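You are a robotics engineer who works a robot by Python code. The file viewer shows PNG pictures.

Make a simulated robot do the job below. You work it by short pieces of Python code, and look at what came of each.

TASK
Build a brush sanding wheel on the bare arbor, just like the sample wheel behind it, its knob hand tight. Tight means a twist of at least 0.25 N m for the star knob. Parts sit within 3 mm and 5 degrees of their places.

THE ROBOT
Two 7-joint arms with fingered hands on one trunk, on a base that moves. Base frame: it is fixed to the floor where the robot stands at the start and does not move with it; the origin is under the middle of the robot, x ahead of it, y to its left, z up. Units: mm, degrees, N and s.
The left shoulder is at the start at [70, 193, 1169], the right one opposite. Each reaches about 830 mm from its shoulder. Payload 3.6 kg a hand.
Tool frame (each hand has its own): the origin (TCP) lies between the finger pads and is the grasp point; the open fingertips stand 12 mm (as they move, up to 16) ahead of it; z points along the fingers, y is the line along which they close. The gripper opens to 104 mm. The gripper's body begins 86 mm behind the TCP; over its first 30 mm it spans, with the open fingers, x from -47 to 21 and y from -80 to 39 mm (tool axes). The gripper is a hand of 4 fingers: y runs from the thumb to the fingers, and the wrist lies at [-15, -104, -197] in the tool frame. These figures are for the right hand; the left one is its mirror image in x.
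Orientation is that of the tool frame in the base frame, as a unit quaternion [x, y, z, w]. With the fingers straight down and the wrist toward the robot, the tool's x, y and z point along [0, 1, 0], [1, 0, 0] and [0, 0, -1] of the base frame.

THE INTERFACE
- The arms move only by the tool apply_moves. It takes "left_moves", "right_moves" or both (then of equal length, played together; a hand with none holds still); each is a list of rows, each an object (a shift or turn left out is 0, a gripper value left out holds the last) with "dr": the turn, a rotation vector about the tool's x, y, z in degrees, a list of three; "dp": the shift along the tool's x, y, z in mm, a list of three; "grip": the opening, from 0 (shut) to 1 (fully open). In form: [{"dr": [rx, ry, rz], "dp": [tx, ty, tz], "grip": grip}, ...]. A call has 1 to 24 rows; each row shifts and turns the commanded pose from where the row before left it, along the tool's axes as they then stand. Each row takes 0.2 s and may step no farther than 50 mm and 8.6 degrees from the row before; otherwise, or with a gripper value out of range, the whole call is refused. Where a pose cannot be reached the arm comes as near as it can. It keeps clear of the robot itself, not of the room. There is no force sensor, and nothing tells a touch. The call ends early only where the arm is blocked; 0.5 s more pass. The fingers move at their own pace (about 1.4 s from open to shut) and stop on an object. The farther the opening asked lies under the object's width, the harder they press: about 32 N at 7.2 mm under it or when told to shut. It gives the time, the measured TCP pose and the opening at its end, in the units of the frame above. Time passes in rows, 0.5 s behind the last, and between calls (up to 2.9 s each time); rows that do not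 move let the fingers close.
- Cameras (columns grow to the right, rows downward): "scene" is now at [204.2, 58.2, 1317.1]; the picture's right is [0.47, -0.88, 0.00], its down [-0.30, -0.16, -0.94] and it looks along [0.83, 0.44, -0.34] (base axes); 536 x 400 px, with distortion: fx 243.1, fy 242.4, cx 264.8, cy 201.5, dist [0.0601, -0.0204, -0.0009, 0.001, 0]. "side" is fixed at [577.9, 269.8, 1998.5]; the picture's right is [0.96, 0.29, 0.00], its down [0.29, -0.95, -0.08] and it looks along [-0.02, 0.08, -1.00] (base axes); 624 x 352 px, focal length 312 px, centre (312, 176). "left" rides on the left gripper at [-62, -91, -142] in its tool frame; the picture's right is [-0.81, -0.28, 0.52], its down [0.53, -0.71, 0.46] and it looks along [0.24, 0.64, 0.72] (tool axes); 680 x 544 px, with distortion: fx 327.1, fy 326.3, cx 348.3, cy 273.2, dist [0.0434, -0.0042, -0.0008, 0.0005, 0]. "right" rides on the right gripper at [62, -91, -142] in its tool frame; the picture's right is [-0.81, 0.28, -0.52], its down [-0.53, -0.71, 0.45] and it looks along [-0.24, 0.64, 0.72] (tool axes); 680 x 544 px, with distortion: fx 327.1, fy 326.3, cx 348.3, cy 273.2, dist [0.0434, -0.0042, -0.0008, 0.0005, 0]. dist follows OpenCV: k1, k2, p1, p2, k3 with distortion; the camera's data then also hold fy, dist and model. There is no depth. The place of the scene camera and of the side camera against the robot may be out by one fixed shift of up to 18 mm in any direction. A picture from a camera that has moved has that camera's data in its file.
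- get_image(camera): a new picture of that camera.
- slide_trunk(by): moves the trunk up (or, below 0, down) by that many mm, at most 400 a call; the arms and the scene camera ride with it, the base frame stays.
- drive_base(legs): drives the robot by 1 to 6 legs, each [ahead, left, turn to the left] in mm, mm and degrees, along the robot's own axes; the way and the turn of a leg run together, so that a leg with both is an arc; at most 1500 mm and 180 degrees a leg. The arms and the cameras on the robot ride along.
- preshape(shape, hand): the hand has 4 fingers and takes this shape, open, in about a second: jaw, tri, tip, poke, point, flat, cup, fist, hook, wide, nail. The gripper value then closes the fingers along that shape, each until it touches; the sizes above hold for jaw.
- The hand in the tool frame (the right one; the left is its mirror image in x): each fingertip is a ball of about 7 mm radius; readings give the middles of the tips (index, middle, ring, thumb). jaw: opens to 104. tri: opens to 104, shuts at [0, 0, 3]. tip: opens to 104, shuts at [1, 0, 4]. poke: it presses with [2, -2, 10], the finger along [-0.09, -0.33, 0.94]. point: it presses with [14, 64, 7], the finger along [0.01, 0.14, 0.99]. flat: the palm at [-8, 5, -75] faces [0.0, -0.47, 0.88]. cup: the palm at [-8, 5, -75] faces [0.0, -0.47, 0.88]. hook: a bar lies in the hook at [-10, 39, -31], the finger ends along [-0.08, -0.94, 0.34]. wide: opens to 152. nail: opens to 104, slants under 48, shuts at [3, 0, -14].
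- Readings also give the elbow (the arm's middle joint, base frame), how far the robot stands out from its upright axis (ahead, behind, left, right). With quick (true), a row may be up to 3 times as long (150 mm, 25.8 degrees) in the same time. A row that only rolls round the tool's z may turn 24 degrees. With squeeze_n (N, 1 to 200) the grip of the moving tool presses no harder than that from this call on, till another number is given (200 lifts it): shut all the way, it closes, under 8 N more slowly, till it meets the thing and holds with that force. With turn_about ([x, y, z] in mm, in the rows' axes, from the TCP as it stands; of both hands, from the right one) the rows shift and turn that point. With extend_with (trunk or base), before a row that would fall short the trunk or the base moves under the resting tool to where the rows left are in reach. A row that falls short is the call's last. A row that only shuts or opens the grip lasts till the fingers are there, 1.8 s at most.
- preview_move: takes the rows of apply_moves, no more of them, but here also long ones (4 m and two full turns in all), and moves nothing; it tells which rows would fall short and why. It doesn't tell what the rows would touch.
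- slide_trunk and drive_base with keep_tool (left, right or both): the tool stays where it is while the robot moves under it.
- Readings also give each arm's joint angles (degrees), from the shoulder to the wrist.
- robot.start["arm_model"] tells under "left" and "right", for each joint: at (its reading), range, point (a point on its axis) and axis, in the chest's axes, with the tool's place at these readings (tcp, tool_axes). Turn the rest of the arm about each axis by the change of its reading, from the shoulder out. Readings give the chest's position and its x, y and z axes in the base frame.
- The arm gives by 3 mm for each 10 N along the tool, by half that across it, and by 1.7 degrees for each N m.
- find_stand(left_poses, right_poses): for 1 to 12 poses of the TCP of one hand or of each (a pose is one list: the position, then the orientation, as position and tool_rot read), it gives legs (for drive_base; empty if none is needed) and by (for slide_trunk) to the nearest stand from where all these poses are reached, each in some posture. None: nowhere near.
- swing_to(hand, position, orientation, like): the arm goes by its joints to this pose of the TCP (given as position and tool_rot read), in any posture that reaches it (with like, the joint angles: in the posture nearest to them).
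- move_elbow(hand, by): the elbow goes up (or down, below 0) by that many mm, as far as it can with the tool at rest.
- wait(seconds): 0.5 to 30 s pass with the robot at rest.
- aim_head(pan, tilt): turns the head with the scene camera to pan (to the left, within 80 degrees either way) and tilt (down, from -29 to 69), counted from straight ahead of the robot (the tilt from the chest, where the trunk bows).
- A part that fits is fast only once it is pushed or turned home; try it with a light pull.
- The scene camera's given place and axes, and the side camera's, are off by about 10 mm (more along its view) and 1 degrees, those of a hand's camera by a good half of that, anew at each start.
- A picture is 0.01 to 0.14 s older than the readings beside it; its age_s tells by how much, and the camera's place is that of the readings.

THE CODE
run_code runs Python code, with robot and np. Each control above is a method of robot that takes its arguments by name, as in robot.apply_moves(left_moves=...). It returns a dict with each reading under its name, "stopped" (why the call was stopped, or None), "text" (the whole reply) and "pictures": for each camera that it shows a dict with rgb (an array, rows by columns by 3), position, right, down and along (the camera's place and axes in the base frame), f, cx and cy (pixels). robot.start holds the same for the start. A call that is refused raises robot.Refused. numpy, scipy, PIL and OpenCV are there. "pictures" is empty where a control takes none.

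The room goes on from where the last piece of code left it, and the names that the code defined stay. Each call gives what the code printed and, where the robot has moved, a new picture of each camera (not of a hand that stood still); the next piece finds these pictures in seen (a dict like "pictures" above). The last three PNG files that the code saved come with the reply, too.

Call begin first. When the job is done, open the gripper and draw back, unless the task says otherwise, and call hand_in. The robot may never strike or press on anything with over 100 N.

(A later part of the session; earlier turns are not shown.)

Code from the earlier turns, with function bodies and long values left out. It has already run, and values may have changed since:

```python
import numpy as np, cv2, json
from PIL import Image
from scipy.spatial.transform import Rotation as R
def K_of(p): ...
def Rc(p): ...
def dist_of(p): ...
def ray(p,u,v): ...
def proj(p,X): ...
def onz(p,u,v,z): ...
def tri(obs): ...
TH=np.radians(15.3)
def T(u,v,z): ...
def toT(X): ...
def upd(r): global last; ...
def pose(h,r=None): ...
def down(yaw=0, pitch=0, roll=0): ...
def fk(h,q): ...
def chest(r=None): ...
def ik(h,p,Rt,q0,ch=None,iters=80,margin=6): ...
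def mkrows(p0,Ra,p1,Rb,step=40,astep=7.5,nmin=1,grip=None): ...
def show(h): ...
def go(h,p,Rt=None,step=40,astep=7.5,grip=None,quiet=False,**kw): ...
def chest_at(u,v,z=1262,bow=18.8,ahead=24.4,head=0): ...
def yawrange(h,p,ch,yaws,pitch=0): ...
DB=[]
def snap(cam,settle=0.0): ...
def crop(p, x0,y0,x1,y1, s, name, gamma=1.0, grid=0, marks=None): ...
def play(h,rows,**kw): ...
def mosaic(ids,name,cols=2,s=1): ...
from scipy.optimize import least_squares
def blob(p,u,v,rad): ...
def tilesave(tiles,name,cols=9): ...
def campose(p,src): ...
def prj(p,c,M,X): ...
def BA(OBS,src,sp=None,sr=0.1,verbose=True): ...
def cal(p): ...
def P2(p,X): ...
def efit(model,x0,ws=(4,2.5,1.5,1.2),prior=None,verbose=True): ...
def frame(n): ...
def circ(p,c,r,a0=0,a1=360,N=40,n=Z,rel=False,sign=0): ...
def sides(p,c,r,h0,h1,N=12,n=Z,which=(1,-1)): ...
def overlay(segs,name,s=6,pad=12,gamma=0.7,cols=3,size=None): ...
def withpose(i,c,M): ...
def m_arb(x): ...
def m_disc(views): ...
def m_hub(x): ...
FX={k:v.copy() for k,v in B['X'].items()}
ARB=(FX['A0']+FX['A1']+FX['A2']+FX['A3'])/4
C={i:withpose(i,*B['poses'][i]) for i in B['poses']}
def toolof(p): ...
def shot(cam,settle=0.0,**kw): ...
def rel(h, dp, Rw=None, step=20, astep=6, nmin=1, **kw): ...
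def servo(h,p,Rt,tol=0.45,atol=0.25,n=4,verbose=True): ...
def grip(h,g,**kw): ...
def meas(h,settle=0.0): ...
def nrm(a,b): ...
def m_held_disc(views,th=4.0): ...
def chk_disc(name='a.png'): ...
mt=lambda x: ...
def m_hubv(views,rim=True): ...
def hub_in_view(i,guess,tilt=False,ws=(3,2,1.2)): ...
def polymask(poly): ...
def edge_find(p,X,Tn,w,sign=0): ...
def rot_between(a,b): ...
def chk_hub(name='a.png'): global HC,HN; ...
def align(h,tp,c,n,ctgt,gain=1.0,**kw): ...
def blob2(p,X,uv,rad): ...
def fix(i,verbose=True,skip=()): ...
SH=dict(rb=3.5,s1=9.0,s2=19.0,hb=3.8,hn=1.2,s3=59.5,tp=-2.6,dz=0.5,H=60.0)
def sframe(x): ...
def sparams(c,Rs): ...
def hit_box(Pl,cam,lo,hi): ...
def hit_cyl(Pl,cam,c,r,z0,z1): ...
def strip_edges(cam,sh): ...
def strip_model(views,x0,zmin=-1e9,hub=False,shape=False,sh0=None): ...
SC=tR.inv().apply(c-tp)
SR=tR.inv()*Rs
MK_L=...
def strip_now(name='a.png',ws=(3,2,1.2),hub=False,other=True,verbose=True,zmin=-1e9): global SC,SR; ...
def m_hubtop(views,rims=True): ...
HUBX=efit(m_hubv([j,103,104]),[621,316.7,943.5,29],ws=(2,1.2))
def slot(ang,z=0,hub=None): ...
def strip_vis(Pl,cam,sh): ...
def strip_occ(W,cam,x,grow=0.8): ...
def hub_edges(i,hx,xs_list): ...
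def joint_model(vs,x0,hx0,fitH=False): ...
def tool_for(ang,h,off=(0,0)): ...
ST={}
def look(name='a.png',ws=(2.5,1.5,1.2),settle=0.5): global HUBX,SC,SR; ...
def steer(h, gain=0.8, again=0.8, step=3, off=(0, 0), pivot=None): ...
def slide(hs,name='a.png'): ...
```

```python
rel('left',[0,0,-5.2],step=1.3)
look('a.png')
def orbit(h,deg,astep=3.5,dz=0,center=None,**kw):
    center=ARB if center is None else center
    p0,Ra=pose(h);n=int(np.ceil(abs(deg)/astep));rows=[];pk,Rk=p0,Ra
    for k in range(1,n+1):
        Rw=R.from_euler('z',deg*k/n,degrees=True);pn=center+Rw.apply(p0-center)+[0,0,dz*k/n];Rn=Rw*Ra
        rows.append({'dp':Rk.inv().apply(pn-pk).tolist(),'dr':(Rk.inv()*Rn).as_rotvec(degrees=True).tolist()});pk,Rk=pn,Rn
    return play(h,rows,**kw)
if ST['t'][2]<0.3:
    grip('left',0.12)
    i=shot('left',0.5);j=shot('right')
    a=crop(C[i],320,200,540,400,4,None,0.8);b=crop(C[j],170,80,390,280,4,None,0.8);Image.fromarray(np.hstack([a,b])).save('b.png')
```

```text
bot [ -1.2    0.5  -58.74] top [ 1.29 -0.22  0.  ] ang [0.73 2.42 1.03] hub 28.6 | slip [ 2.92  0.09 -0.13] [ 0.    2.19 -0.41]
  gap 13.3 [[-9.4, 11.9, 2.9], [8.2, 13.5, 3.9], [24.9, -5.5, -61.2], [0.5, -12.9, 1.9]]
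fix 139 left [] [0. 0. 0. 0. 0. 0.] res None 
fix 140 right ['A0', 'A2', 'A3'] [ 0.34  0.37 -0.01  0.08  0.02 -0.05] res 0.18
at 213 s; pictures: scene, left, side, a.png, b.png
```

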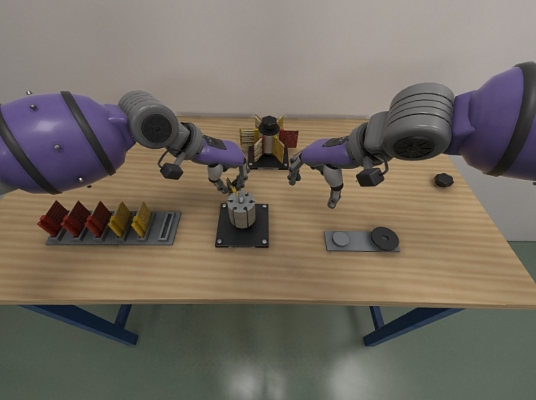

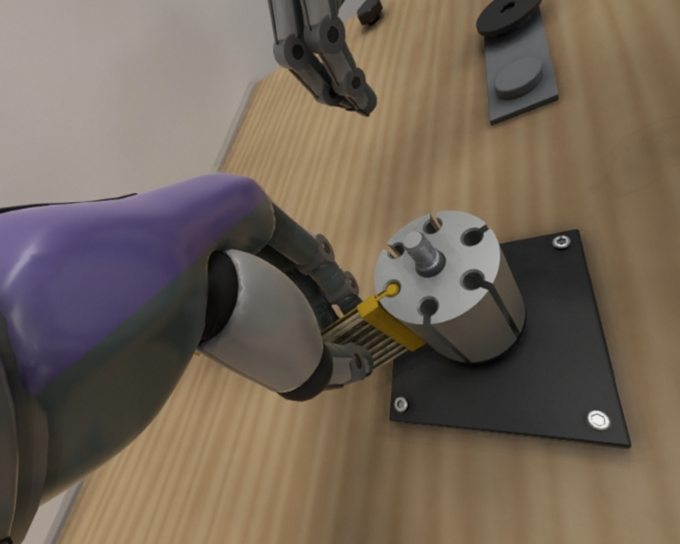

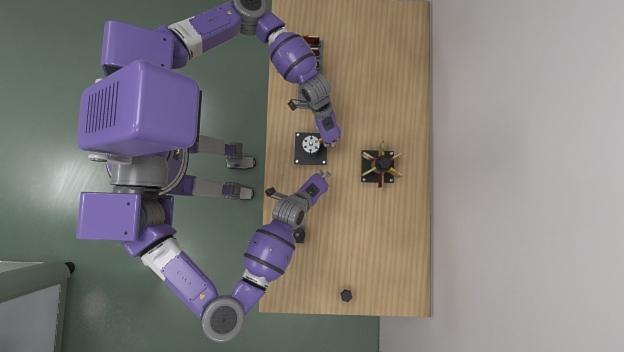

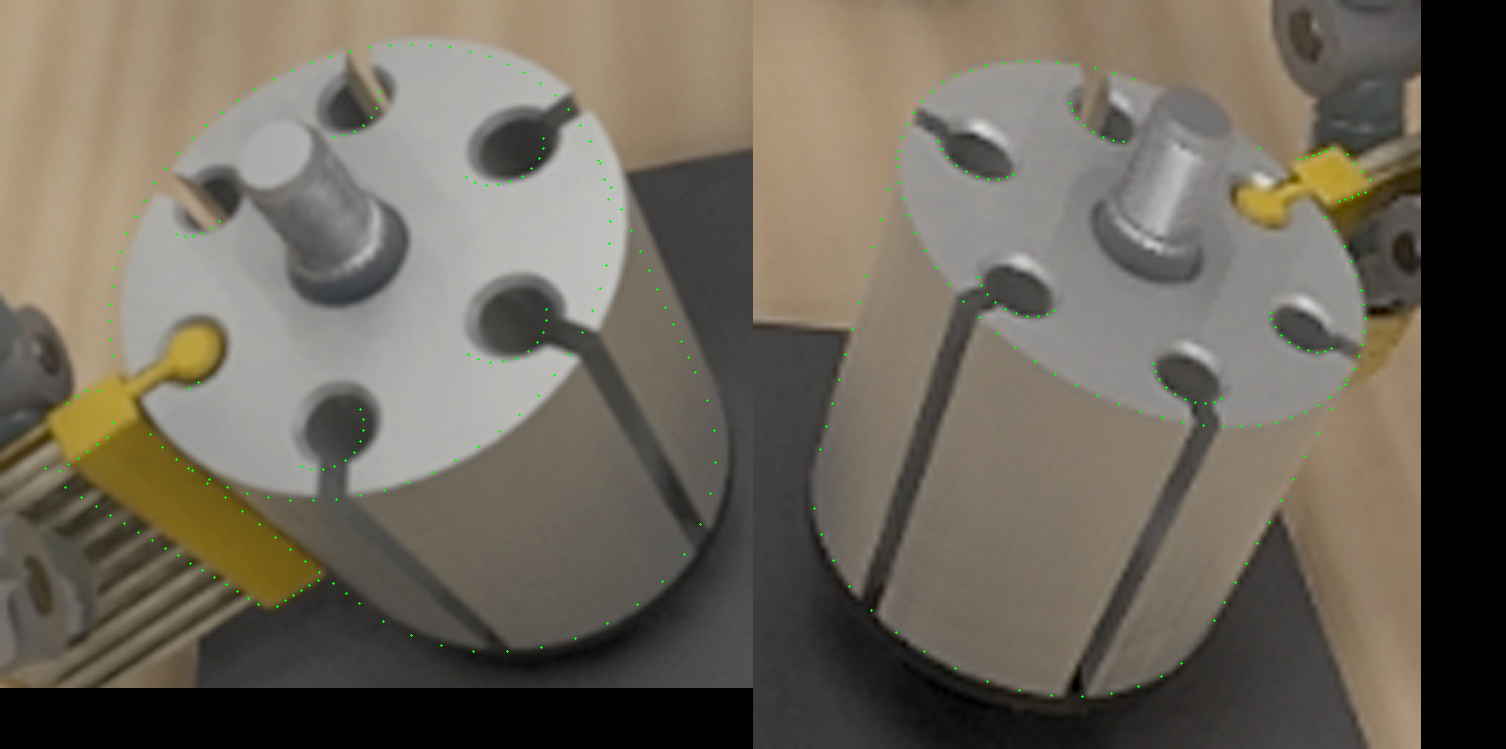

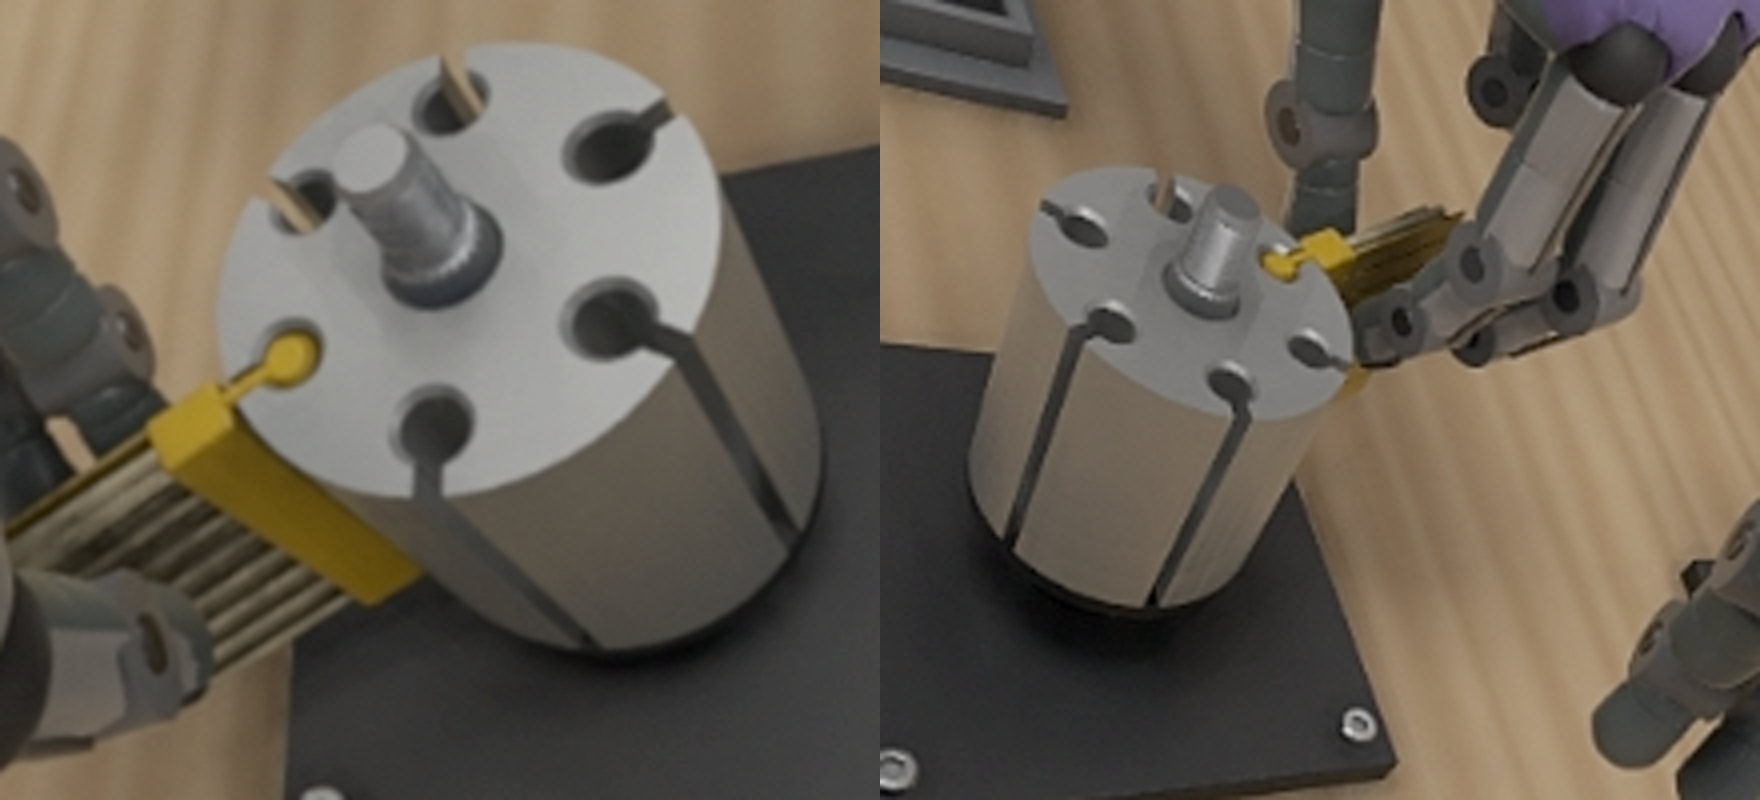

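```python
def fix(i,verbose=True,skip=()):
    p0=cal(i);c0=p0['position'];M0=np.array([p0['right'],p0['down'],p0['along']]).T;p=p0;sx=np.zeros(6)
    for gate in (7,2.5):
        ob=[];inf=[]
        for k,X in FX.items():
            if k in skip: continue
            Xc=(X-p['position'])@M0
            if Xc[2]<50: continue
            uv=P2(p,X)[0]
            if not(0<uv[0]<680 and 0<uv[1]<544): continue
            ring=P2(p,circ(p,X,4.7,N=16)[1]); rad=int(np.abs(ring-uv).max()+2+gate)
            if ring.min()<1 or ring[:,0].max()>678 or ring[:,1].max()>542: continue
            r=blob2(p,X,uv,rad)
            if r is None: continue
            b,r0,r1=r; inf.append((k,round(float(r0),1),round(float(r1),1),(b-uv).round(1).tolist()))
            if np.linalg.norm(b-uv)>gate or r0<3.7 or r1>(5.8 if k[0]=='A' else 6.5): continue
            ob.append((k,b))
        def f(x):
            M=R.from_rotvec(x[3:],degrees=True).as_matrix()@M0
            return np.concatenate([(prj(p0,c0+x[:3],M,FX[k])[0]-b)/0.15 for k,b in ob]+[x/np.array([.55,.55,.55,.09,.09,.09])])
        if ob or gate==7:
            s=least_squares(f,sx,loss='soft_l1',f_scale=3.0);sx=s.x
        p=withpose(i,c0+sx[:3],R.from_rotvec(sx[3:],degrees=True).as_matrix()@M0)
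        if verbose>1: print(inf)
    C[i]=p;p['used']=[k for k,b in ob];p['corr']=sx
    if verbose: print('fix',i,DB[i]['cam'],p['used'],sx,'res',np.abs(s.fun[:-6]*0.15).max().round(2) if ob else None)
    return p
fix(139,2);fix(140,2);C[139]['mask']=MK_L
x0=np.r_[toT(slot(28.7,-1)),28.7,0,0]
m=joint_model([139,140],x0,HUBX);xx=efit(m,np.r_[x0,28.7,np.zeros(6)],ws=(2,1.5,1.2),prior=[3,3,3,2,2,2,3]+[0.3]*6);overlay(m(xx),'a.png',size=750)
print(xx[:3]-toT(slot(xx[6])))
```

```text
[('A0', 4.0, 4.3, [7.5, -0.4]), ('A1', 4.3, 4.9, [4.0, -0.7]), ('A3', 4.2, 4.7, [5.4, -1.7])]
[('A0', 4.0, 4.3, [0.6, 0.1]), ('A1', 4.4, 4.9, [0.0, -0.0]), ('A3', 4.2, 4.7, [0.0, -0.0])]
fix 139 left ['A0', 'A1', 'A3'] [ 2.19  0.98 -0.16  0.05 -0.1   0.04] res 0.14
[('A0', 4.2, 4.7, [-0.8, 0.9]), ('A1', 9.4, 16.3, [5.6, -3.6]), ('A2', 4.1, 5.0, [-0.3, 0.5]), ('A3', 4.1, 4.5, [-0.8, 0.9]), ('S0', 0.1, 0.4, [3.9, -9.9])]
[('A0', 4.3, 4.7, [-0.0, 0.1]), ('A1', 8.9, 17.2, [-0.1, -0.7]), ('A2', 4.1, 5.1, [0.2, -0.1]), ('A3', 4.1, 4.5, [-0.1, -0.0])]
fix 140 right ['A0', 'A2', 'A3'] [ 0.4   0.41 -0.04  0.08  0.03 -0.05] res 0.16
fit [639.96 326.62 943.27  31.59  -0.02   0.77  28.47   0.15  -0.19  -0.     0.58  -0.31   0.16] n 384 mad 0.14
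[ 0.46 -0.47 -0.8 ]
at 213 s; pictures: a.png
```

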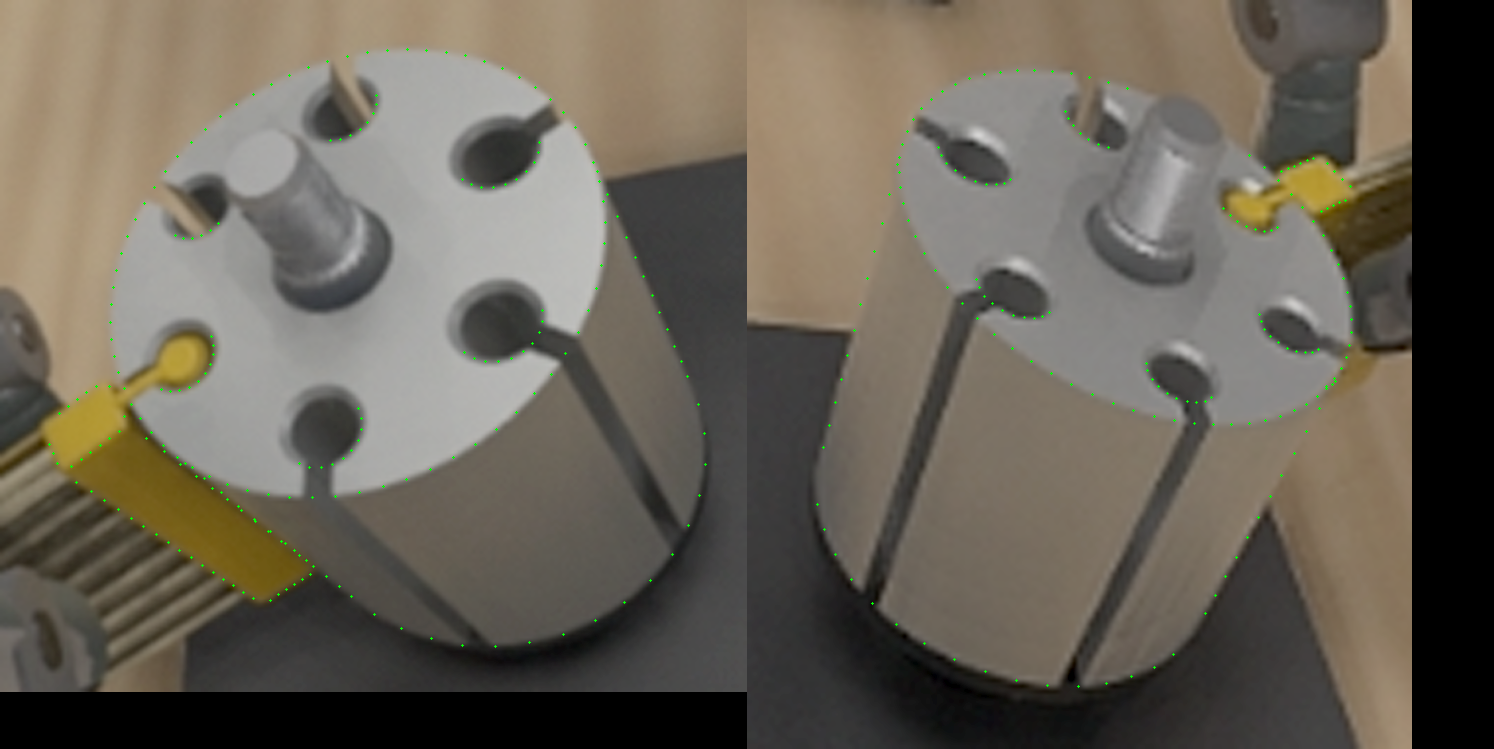

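```python
def hub_angle(vs,guess,name='a.png',filled=None):
    # fit only the hub's turn; FILLED lists the filled slots
    global HUBX
    best=None
    for g in guess:
        hx=np.r_[HUBX[:3],g];far=np.r_[toT(ARB)+[0,0,3000],0,0,0]
        m0=joint_model(vs,far,hx)
        m=lambda x:[s for s in m0(np.r_[far,x]) if len(s[1])]
        x=efit(m,np.r_[g,np.zeros(3*len(vs))],ws=(3,2,1.2),prior=[5]+[0.35]*(3*len(vs)),verbose=False)
        sc=0
        for s in m(x):
            e,n,ok=edge_find(s[0],s[1],s[2],1.2);sc+=(ok&(np.abs(((P2(s[0],s[1])-e)*n).sum(1))<0.6)).mean()
        if best is None or sc>best[0]: best=(sc,x,m)
    sc,x,m=best;HUBX=np.r_[HUBX[:3],x[0]];print('hub angle %.1f'%x[0],'score %.2f'%sc,x[1:])
    if name: overlay(m(x),name,size=600,pad=60)
    return x[0]
orbit('left',65)
show('left')
grip('left',0.2)
rel('left',[0,0,60],step=10)
FILLED=[60]
i=shot('left',0.5);C[i]['mask']=MK_L;j=shot('right')
hub_angle([i,j],[24,28,32,36])
```

```text
left T [616.31 375.79 933.  ] yaw 2.5 z [0.014, 0.027, -1.0] gap 12.2 q [69.7, 44.9, -72.1, 125.6, 24.4, -88.4, 75.2] t 217.1
  gap 20.5 [[-9.1, 17.1, 2.3], [8.2, 16.8, 4.6], [24.7, -7.6, -54.8], [0.3, -17.7, 2.6]]
fix 141 left ['A0', 'A2', 'A3', 'S0', 'S3'] [ 0.07  0.83 -0.01  0.06  0.01  0.05] res 0.25
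fix 142 right ['A0', 'A2', 'A3'] [ 0.22  0.44  0.07  0.07  0.03 -0.08] res 0.09
hub angle 26.3 score 1.80 [-0.2  -0.31  0.01 -0.01 -0.25  0.21]
at 220 s; pictures: scene, left, side, a.png
```

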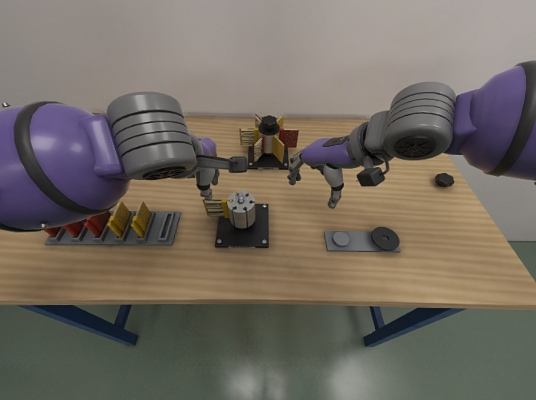

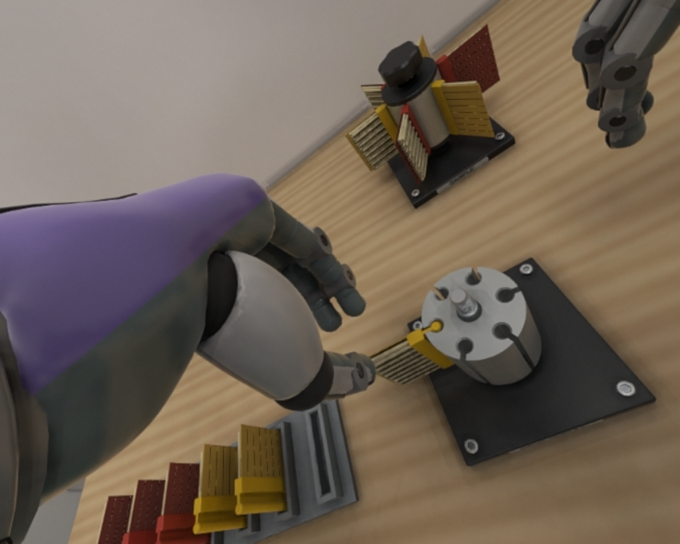

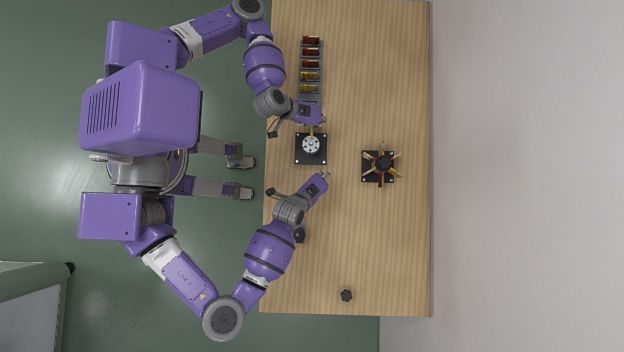

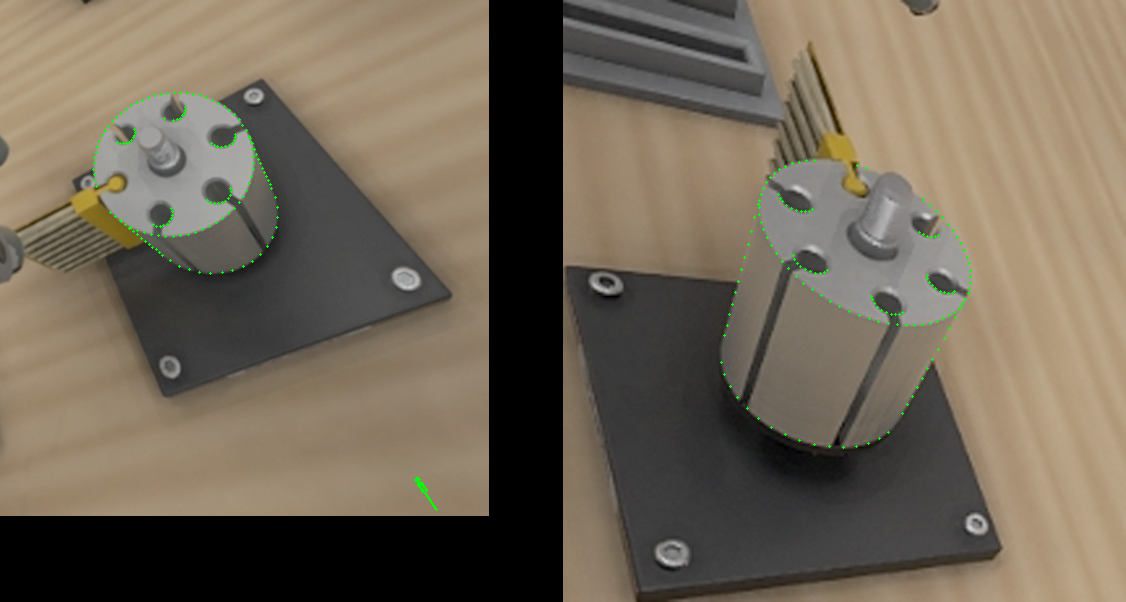

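```python
tp,tR=toolof(C[139])
for a,b in [((352.5,281.3),(300.5,160.5)),((323.8,246.8),(317.5,145.8)),((358,361),(272.5,111))]:
    X,e=tri([(C[139],*a),(C[140],*b)]);print(tR.inv().apply(X-tp),e)
tp,tR=toolof(C[106])
for a in [(348.5,275),(323,240),(360,371)]:
    o,d=ray(C[106],*a);o=tR.inv().apply(o-tp);d=tR.inv().apply(d);xx_=-16 if a[1]<300 else -8;print(o+d*(xx_-o[0])/d[0])
def hub_angle(vs,guess,name='a.png'):
    global HUBX
    best=None
    for g in guess:
        hx=np.r_[HUBX[:3],g];far=np.r_[toT(ARB)+[0,0,-3000],0,0,0]
        m0=joint_model(vs,far,hx)
        m=(lambda m0:(lambda x:m0(np.r_[far,x])[1::2]))(m0)
        x=efit(m,np.r_[g,np.zeros(3*len(vs))],ws=(3,2,1.2),prior=[5]+[0.35]*(3*len(vs)),verbose=False)
        sc=0
        for s in m(x):
            e,n,ok=edge_find(s[0],s[1],s[2],1.2);sc+=(ok&(np.abs(((P2(s[0],s[1])-e)*n).sum(1))<0.6)).mean()
        if best is None or sc>best[0]: best=(sc,x,m)
    sc,x,m=best;HUBX=np.r_[HUBX[:3],x[0]];print('hub angle %.1f'%x[0],'score %.2f'%sc,x[1:])
    if name: overlay(m(x),name,size=600,pad=60)
    return x[0]
```

```text
[-17.69  21.27  -8.74] [0.4, 0.4]
[-18.9   28.9  -33.05] [0.3, 0.3]
[ -9.04 -23.67 -15.25] [0.7, 0.7]
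[-16.    29.2   -5.28]
[-16.    43.32 -24.71]
[ -8.   -27.37 -12.52]
at 220 s; pictures: none, as the robot has not moved
```

```python
MK_LO=polymask([(0,150),(270,170),(335,225),(358,270),(370,305),(362,320),(345,335),(368,350),(380,368),(372,388),(335,405),(290,415),(0,544)])
def rack_fit(i,x0,name=None):
    m=strip_model([i],x0,zmin=872);x=efit(m,x0,ws=(3,2,1.2),prior=[3,3,0.3,0.5,0.3,0.3],verbose=False)
    if name: overlay(m(x),name,size=600,pad=50)
    return x
def approach(k):
    x0=np.array([579.6-0.3*k,491.3+46*k,914.2,0,0,0])
    go('left',T(x0[0]+36,x0[1],990),down(-90),step=25,astep=6,grip=0.18,quiet=True)
    go('left',T(x0[0]+36,x0[1],935),down(-90),step=12,quiet=True)
    for it in range(2):
        i=shot('left',0.5,verbose=False);C[i]['mask']=MK_LO;tp,tR=toolof(C[i]);x=rack_fit(i,x0)
        G=T(x[0]+36,x[1]-0.3,x[2]-10);d=G-tp;print('strip',x,'to go',toT(d))
        if it==0: rel('left',d+[0,0,20],down(-90)*tR.inv(),step=6)
    if np.hypot(d[0],d[1])>3: print('too far off');return None
    rel('left',d,down(-90)*tR.inv(),step=4)
    i=shot('left',0.5,verbose=False);C[i]['mask']=MK_LO;tp,tR=toolof(C[i]);x=rack_fit(i,x0,'a.png')
    G=T(x[0]+36,x[1]-0.3,x[2]-10);d=G-tp;print('strip',x,'to go',toT(d));show('left')
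    return x,d
res=approach(3)
```

```text
strip [578.98 628.88 913.91   0.63   2.26  -0.05] to go [  2.38  -0.94 -27.62]
strip [579.39 627.8  912.54   0.93   0.06  -0.08] to go [ -1.22  -0.62 -22.85]
strip [578.7  629.72 913.89   0.14   0.06  -0.18] to go [-0.38  1.25  1.88]
left T [615.88 628.15 901.1 ] yaw -90.0 z [0.002, -0.002, -1.0] gap 19.1 q [70.9, 63.9, -63.3, 69.7, 115.8, -77.8, -95.3] t 228.6
at 229 s; pictures: scene, left, side, a.png
```

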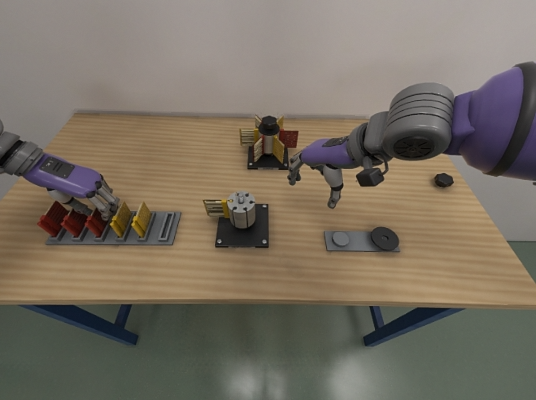

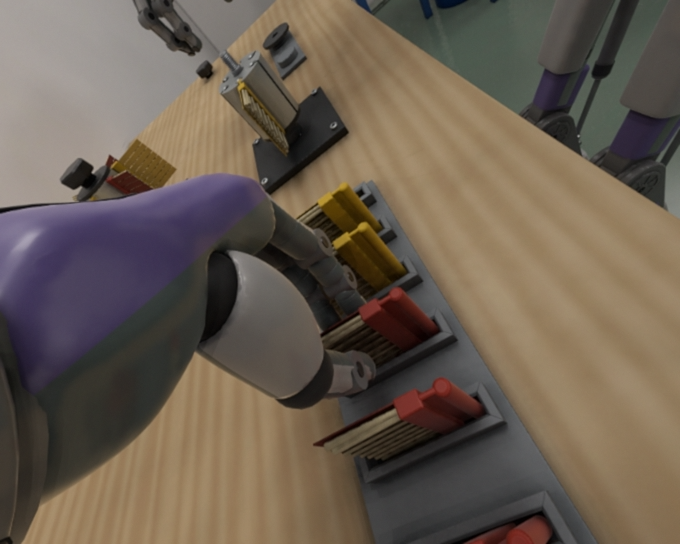

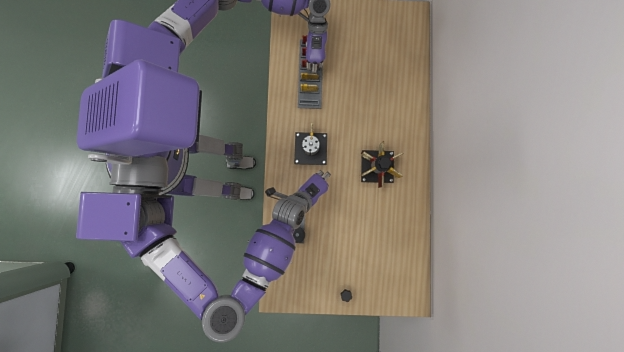

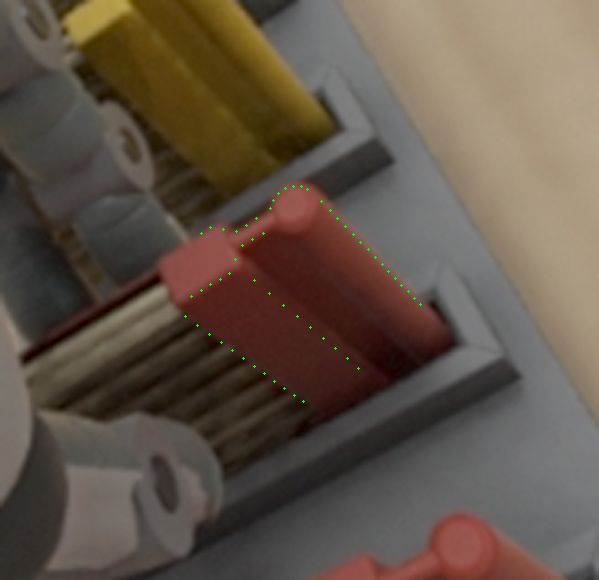

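```python
SC_NOM=np.array([-36,1.3,-10.3]);SR_NOM=R.from_euler('x',180,degrees=True)*R.from_rotvec([0.5,-0.3,1.8],degrees=True)
def take(x,d):
    global SC,SR
    if np.linalg.norm(d)>1.0: rel('left',d*0.8)
    grip('left',0.0,squeeze_n=18)
    upd(robot.wait(seconds=0.6))
    rel('left',[0,0,18],step=3);rel('left',[0,0,102],step=17)
    SC,SR=SC_NOM.copy(),SR_NOM
    x,tp,tR,vs=strip_now('a.png',ws=(5,3,2,1.2),other=False)
    return x
def carry():
    p,Rt=tool_for(HUBX[3],32)
    go('left',p,Rt,step=20,astep=4,quiet=True)
    p,Rt=tool_for(HUBX[3],8)
    go('left',p,Rt,step=6,astep=4,quiet=True)
    look('b.png',ws=(3.5,2,1.2))
take(*res)
if np.abs(SC-SC_NOM).max()<4: carry()
```

```text
gap 1.0 [[-7.4, 7.7, 3.0], [6.6, 8.3, 3.1], [24.2, -7.6, -60.5], [-0.2, -8.6, 2.9]]
fit [ 579.97  624.25 1037.95    4.6     6.23    0.73] n 79 mad 0.31
 in hand [-35.86   2.54 -13.42] [6.24 1.14 4.75] [[]]
bot [ 1.04 -1.63  6.52] top [ 0.83 -1.68 65.32] ang [ 0.05 -0.21  0.22] hub 26.5 | slip [1.11 0.5  1.74] [ 0.28 -0.21  0.55]
at 240 s; pictures: scene, left, side, a.png, b.png
```

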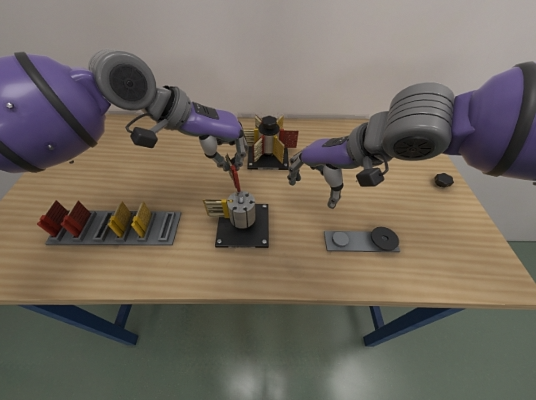

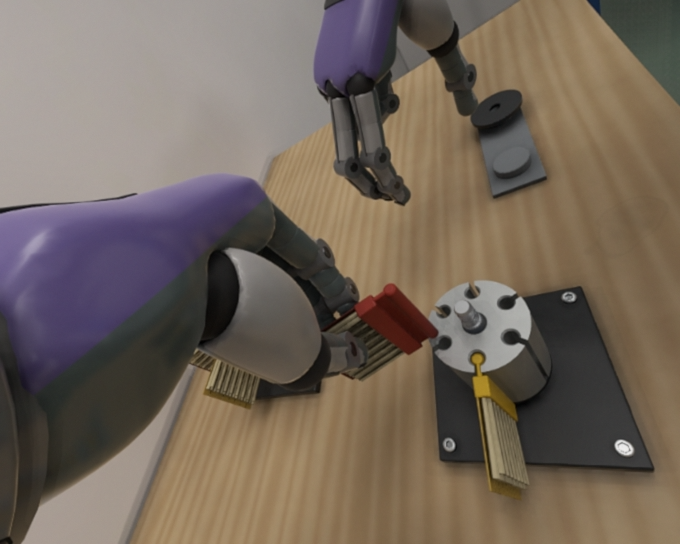

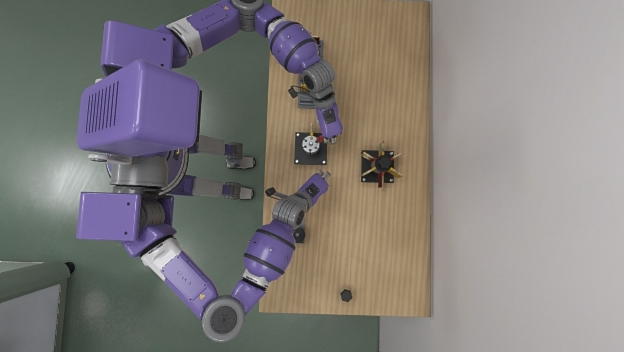

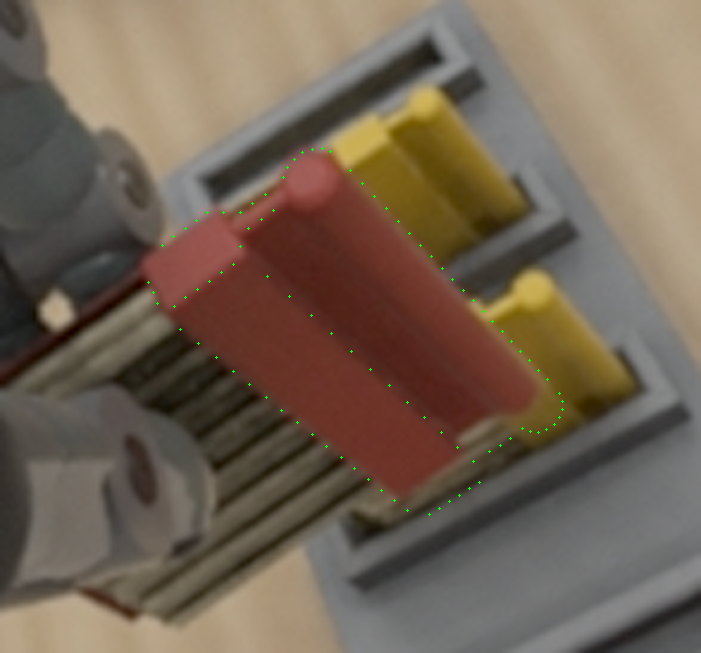

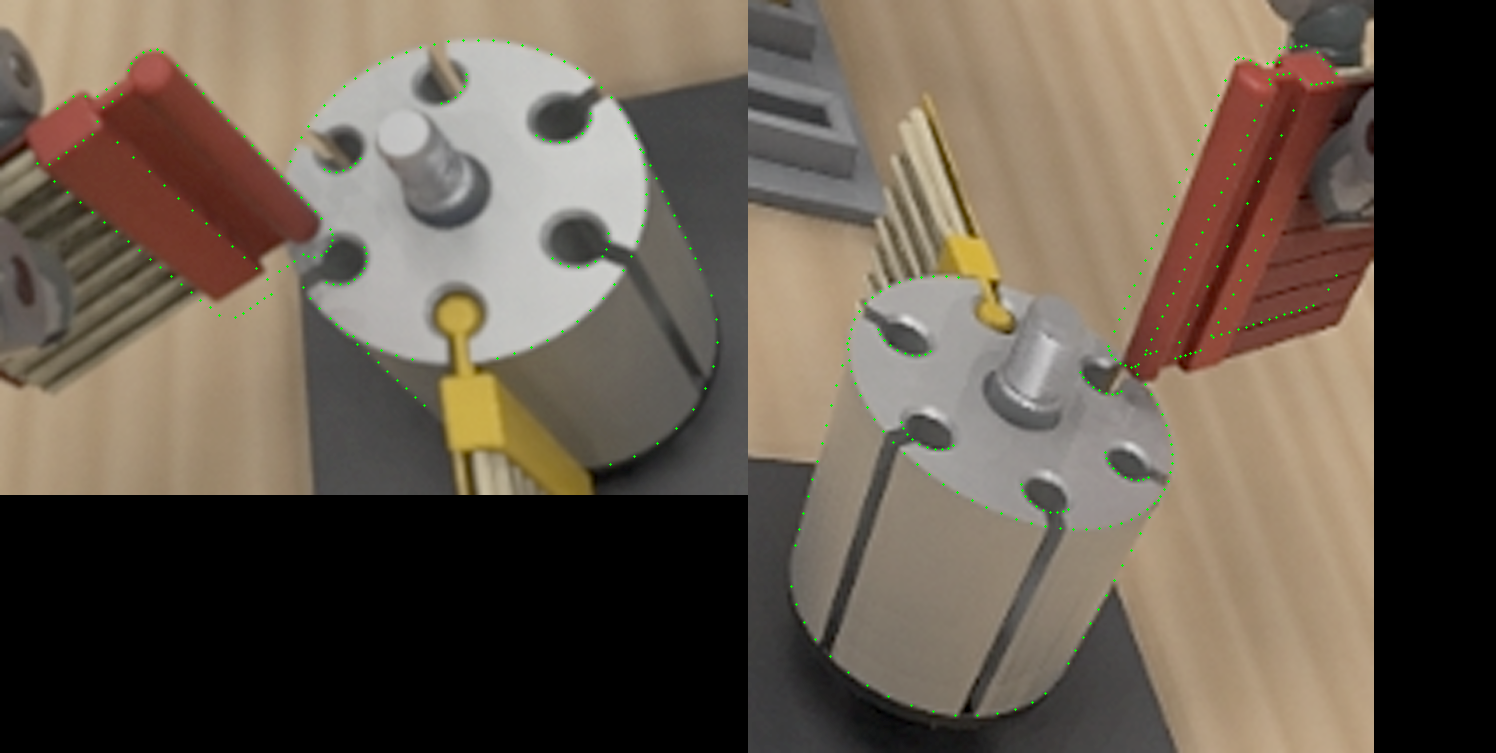

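```python
def chroma_view(i,col):
    p=dict(C[i]);f=cv2.GaussianBlur(p['rgb'].astype(np.float32),(0,0),0.6);s=f.sum(-1)+20
    ch=(f[...,0]-f[...,1])/s if col=='r' else (f[...,1]-f[...,2])/s
    lo,hi=(0.11,0.24) if col=='r' else (0.13,0.28)
    ch=np.clip((ch-lo)/(hi-lo),0,1)*60
    p['_f']=np.repeat(ch[...,None],3,-1);return p
def coarse(vs,x0,col,ws=(7,5,3,2)):
    keep={i:C[i] for i in vs}
    try:
        for i in vs: C[i]=chroma_view(i,col)
        x=np.array(x0,float)
        for w in ws:
            m=strip_model(vs,x,hub=True);x=efit(m,x,ws=(w,),prior=[2,2,2,1.5,2,2],verbose=False)
    finally:
        for i in vs: C[i]=keep[i]
    return x
COL='r'
def look(name='a.png',ws=(2,1.5,1.2),settle=0.5,big=False,vs=None):
    global SC,SR,HUBX
    if vs is None: i=shot('left',settle,verbose=False);j=shot('right',verbose=False)
    else: i,j=vs
    C[i]['mask']=MK_L;tp,tR=toolof(C[i])
    x0=sparams(tp+tR.apply(SC),tR*SR);hx=HUBX.copy()
    if big: x0=coarse([i,j],x0,COL)
    for w in (ws[:1],ws[1:]):
        m=joint_model([i,j],x0,hx)
        xx=efit(m,np.r_[x0,hx[3],np.zeros(6)],ws=w,prior=[3,3,3,2,2,2,3]+[0.3]*6,verbose=False);x0=xx[:6];hx[3]=xx[6]
    HUBX=hx;q=[]
    for s in m(xx):
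        e,n,ok=edge_find(s[0],s[1],s[2],1.5);q.append(round(float((ok&(np.abs(((P2(s[0],s[1])-e)*n).sum(1))<0.7)).mean()),2))
    if name: overlay(m(xx),name,size=750,pad=10)
    c,Rs=sframe(xx);SC0,SR0=SC,SR;SC=tR.inv().apply(c+T(*xx[7:10])-tp);SR=tR.inv()*Rs
    Rh=R.from_euler('z',np.degrees(TH)+hx[3],degrees=True)
    b=Rh.inv().apply(c+Rs.apply([0,0,-SH['H']])-slot(hx[3]));t=Rh.inv().apply(c-slot(hx[3]));ang=(Rh.inv()*Rs).as_rotvec(degrees=True)
    ST.update(tp=tp-T(*xx[7:10]),tR=tR,c=c,Rs=Rs,b=b,t=t,ang=ang,Rh=Rh,vs=(i,j),slip=SC-SC0,rslip=(SR0.inv()*SR).as_rotvec(degrees=True),q=q)
    print('bot',b,'top',t,'ang',ang,'hub %.1f'%hx[3],'| slip',ST['slip'],ST['rslip'],'q',q)
    return ST
SC,SR=SC_NOM.copy(),SR_NOM
look('a.png',big=True,vs=ST['vs']);print(SC,(R.from_euler('x',180,degrees=True)*SR).as_rotvec(degrees=True))
```

```text
bot [ 1.53 -5.51  6.18] top [ 1.08 -1.81 64.86] ang [-3.59 -0.51 -2.38] hub 26.4 | slip [ 1.48  1.83 -0.82] [2.38 0.86 0.89] q [0.89, 0.9, 0.72, 0.86]
[-34.52   3.13 -11.12] [2.87 0.6  2.7 ]
at 240 s; pictures: a.png
```

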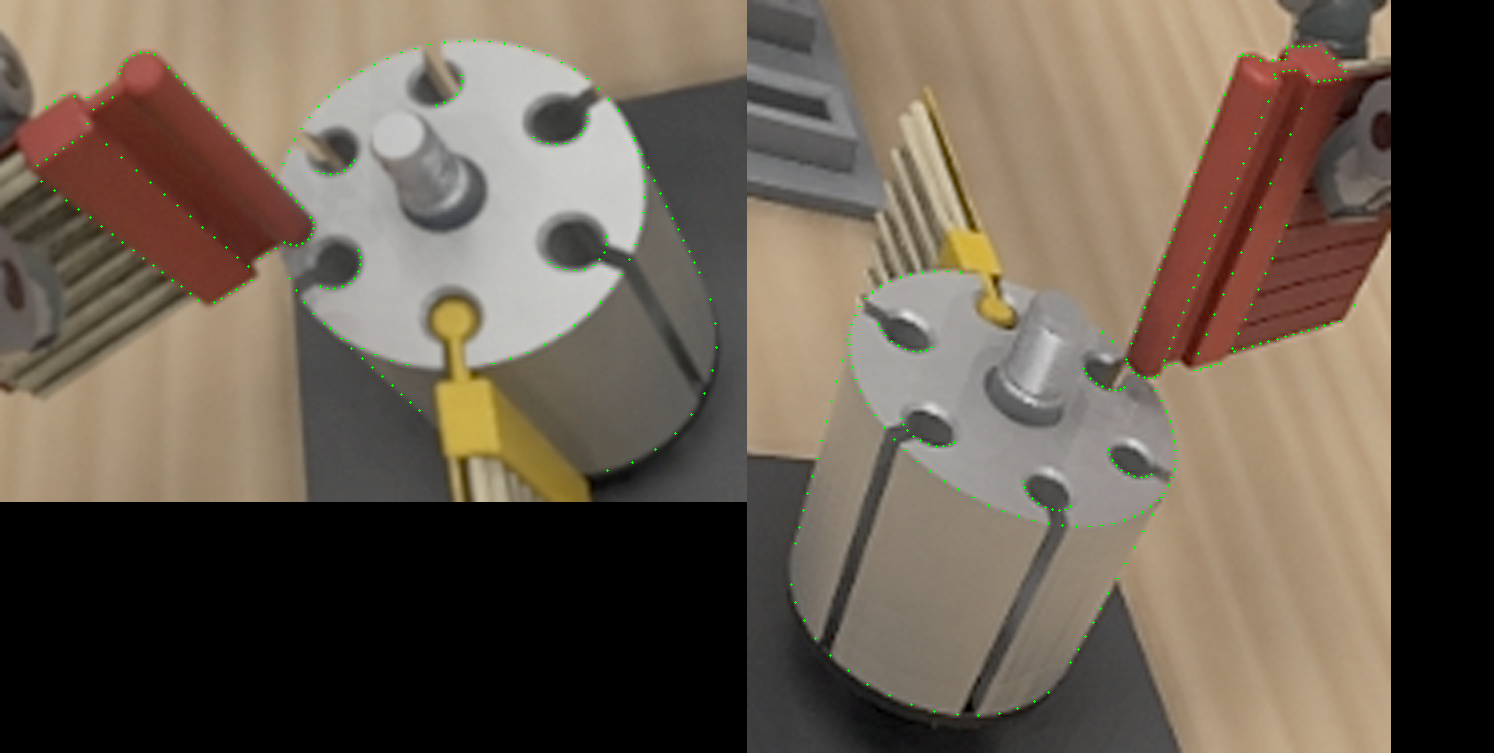

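```python
def centre(name='a.png'):
    if np.abs(ST['b'][:2]).max()>2 or np.abs(ST['ang']).max()>2:
        steer(max(5,min(8,ST['b'][2])),1,1);look(name,big=True)
    steer(2.5,0.9,0.9)
    for k in range(7):
        look(name)
        if min(ST['q'])<0.5: print('poor fit');return False
        if np.abs(ST['b'][:2]).max()<0.5 and np.abs(ST['ang']).max()<1.0 and ST['b'][2]<4: return True
        steer(2.5,0.65,0.65)
    return False
ok=centre();print(ok)
if ok:
    rel('left',[0,0,-3-ST['b'][2]],step=1.5);look('b.png')
```

```text
bot [-0.08 -0.8   6.83] top [-0.09 -0.96 65.63] ang [ 0.16 -0.01  0.  ] hub 26.5 | slip [-0.07 -0.13 -0.02] [ 0.01 -0.02 -0.22] q [0.87, 0.91, 0.74, 0.87]
bot [-0.11 -0.73  1.45] top [-0.01 -0.95 60.25] ang [ 0.21  0.1  -0.07] hub 26.6 | slip [0.06 0.15 0.14] [0.21 0.09 0.05] q [0.81, 0.92, 0.73, 0.87]
bot [-0.96 -0.28  2.52] top [-0.83 -0.48 61.32] ang [ 0.2   0.12 -0.03] hub 26.6 | slip [-0.08 -0.23 -0.23] [-0.22 -0.07  0.03] q [0.84, 0.91, 0.76, 0.86]
bot [-0.51  0.61  2.42] top [-0.43  0.43 61.22] ang [0.17 0.07 0.  ] hub 26.6 | slip [0.07 0.05 0.02] [0.02 0.07 0.01] q [0.8, 0.93, 0.76, 0.86]
bot [ 0.44 -0.4   3.06] top [ 0.24 -0.11 61.86] ang [-0.29 -0.19 -0.04] hub 26.5 | slip [-0.03  0.01  0.03] [-0.   -0.05 -0.13] q [0.84, 0.92, 0.73, 0.87]
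True
bot [ 0.01 -0.32 -2.7 ] top [ 0.17 -0.07 56.1 ] ang [-0.25  0.16  0.09] hub 26.4 | slip [ 0.09 -0.15 -0.17] [-0.02  0.32  0.11] q [0.87, 0.93, 0.7, 0.88]
at 248 s; pictures: scene, left, side, a.png, b.png
```

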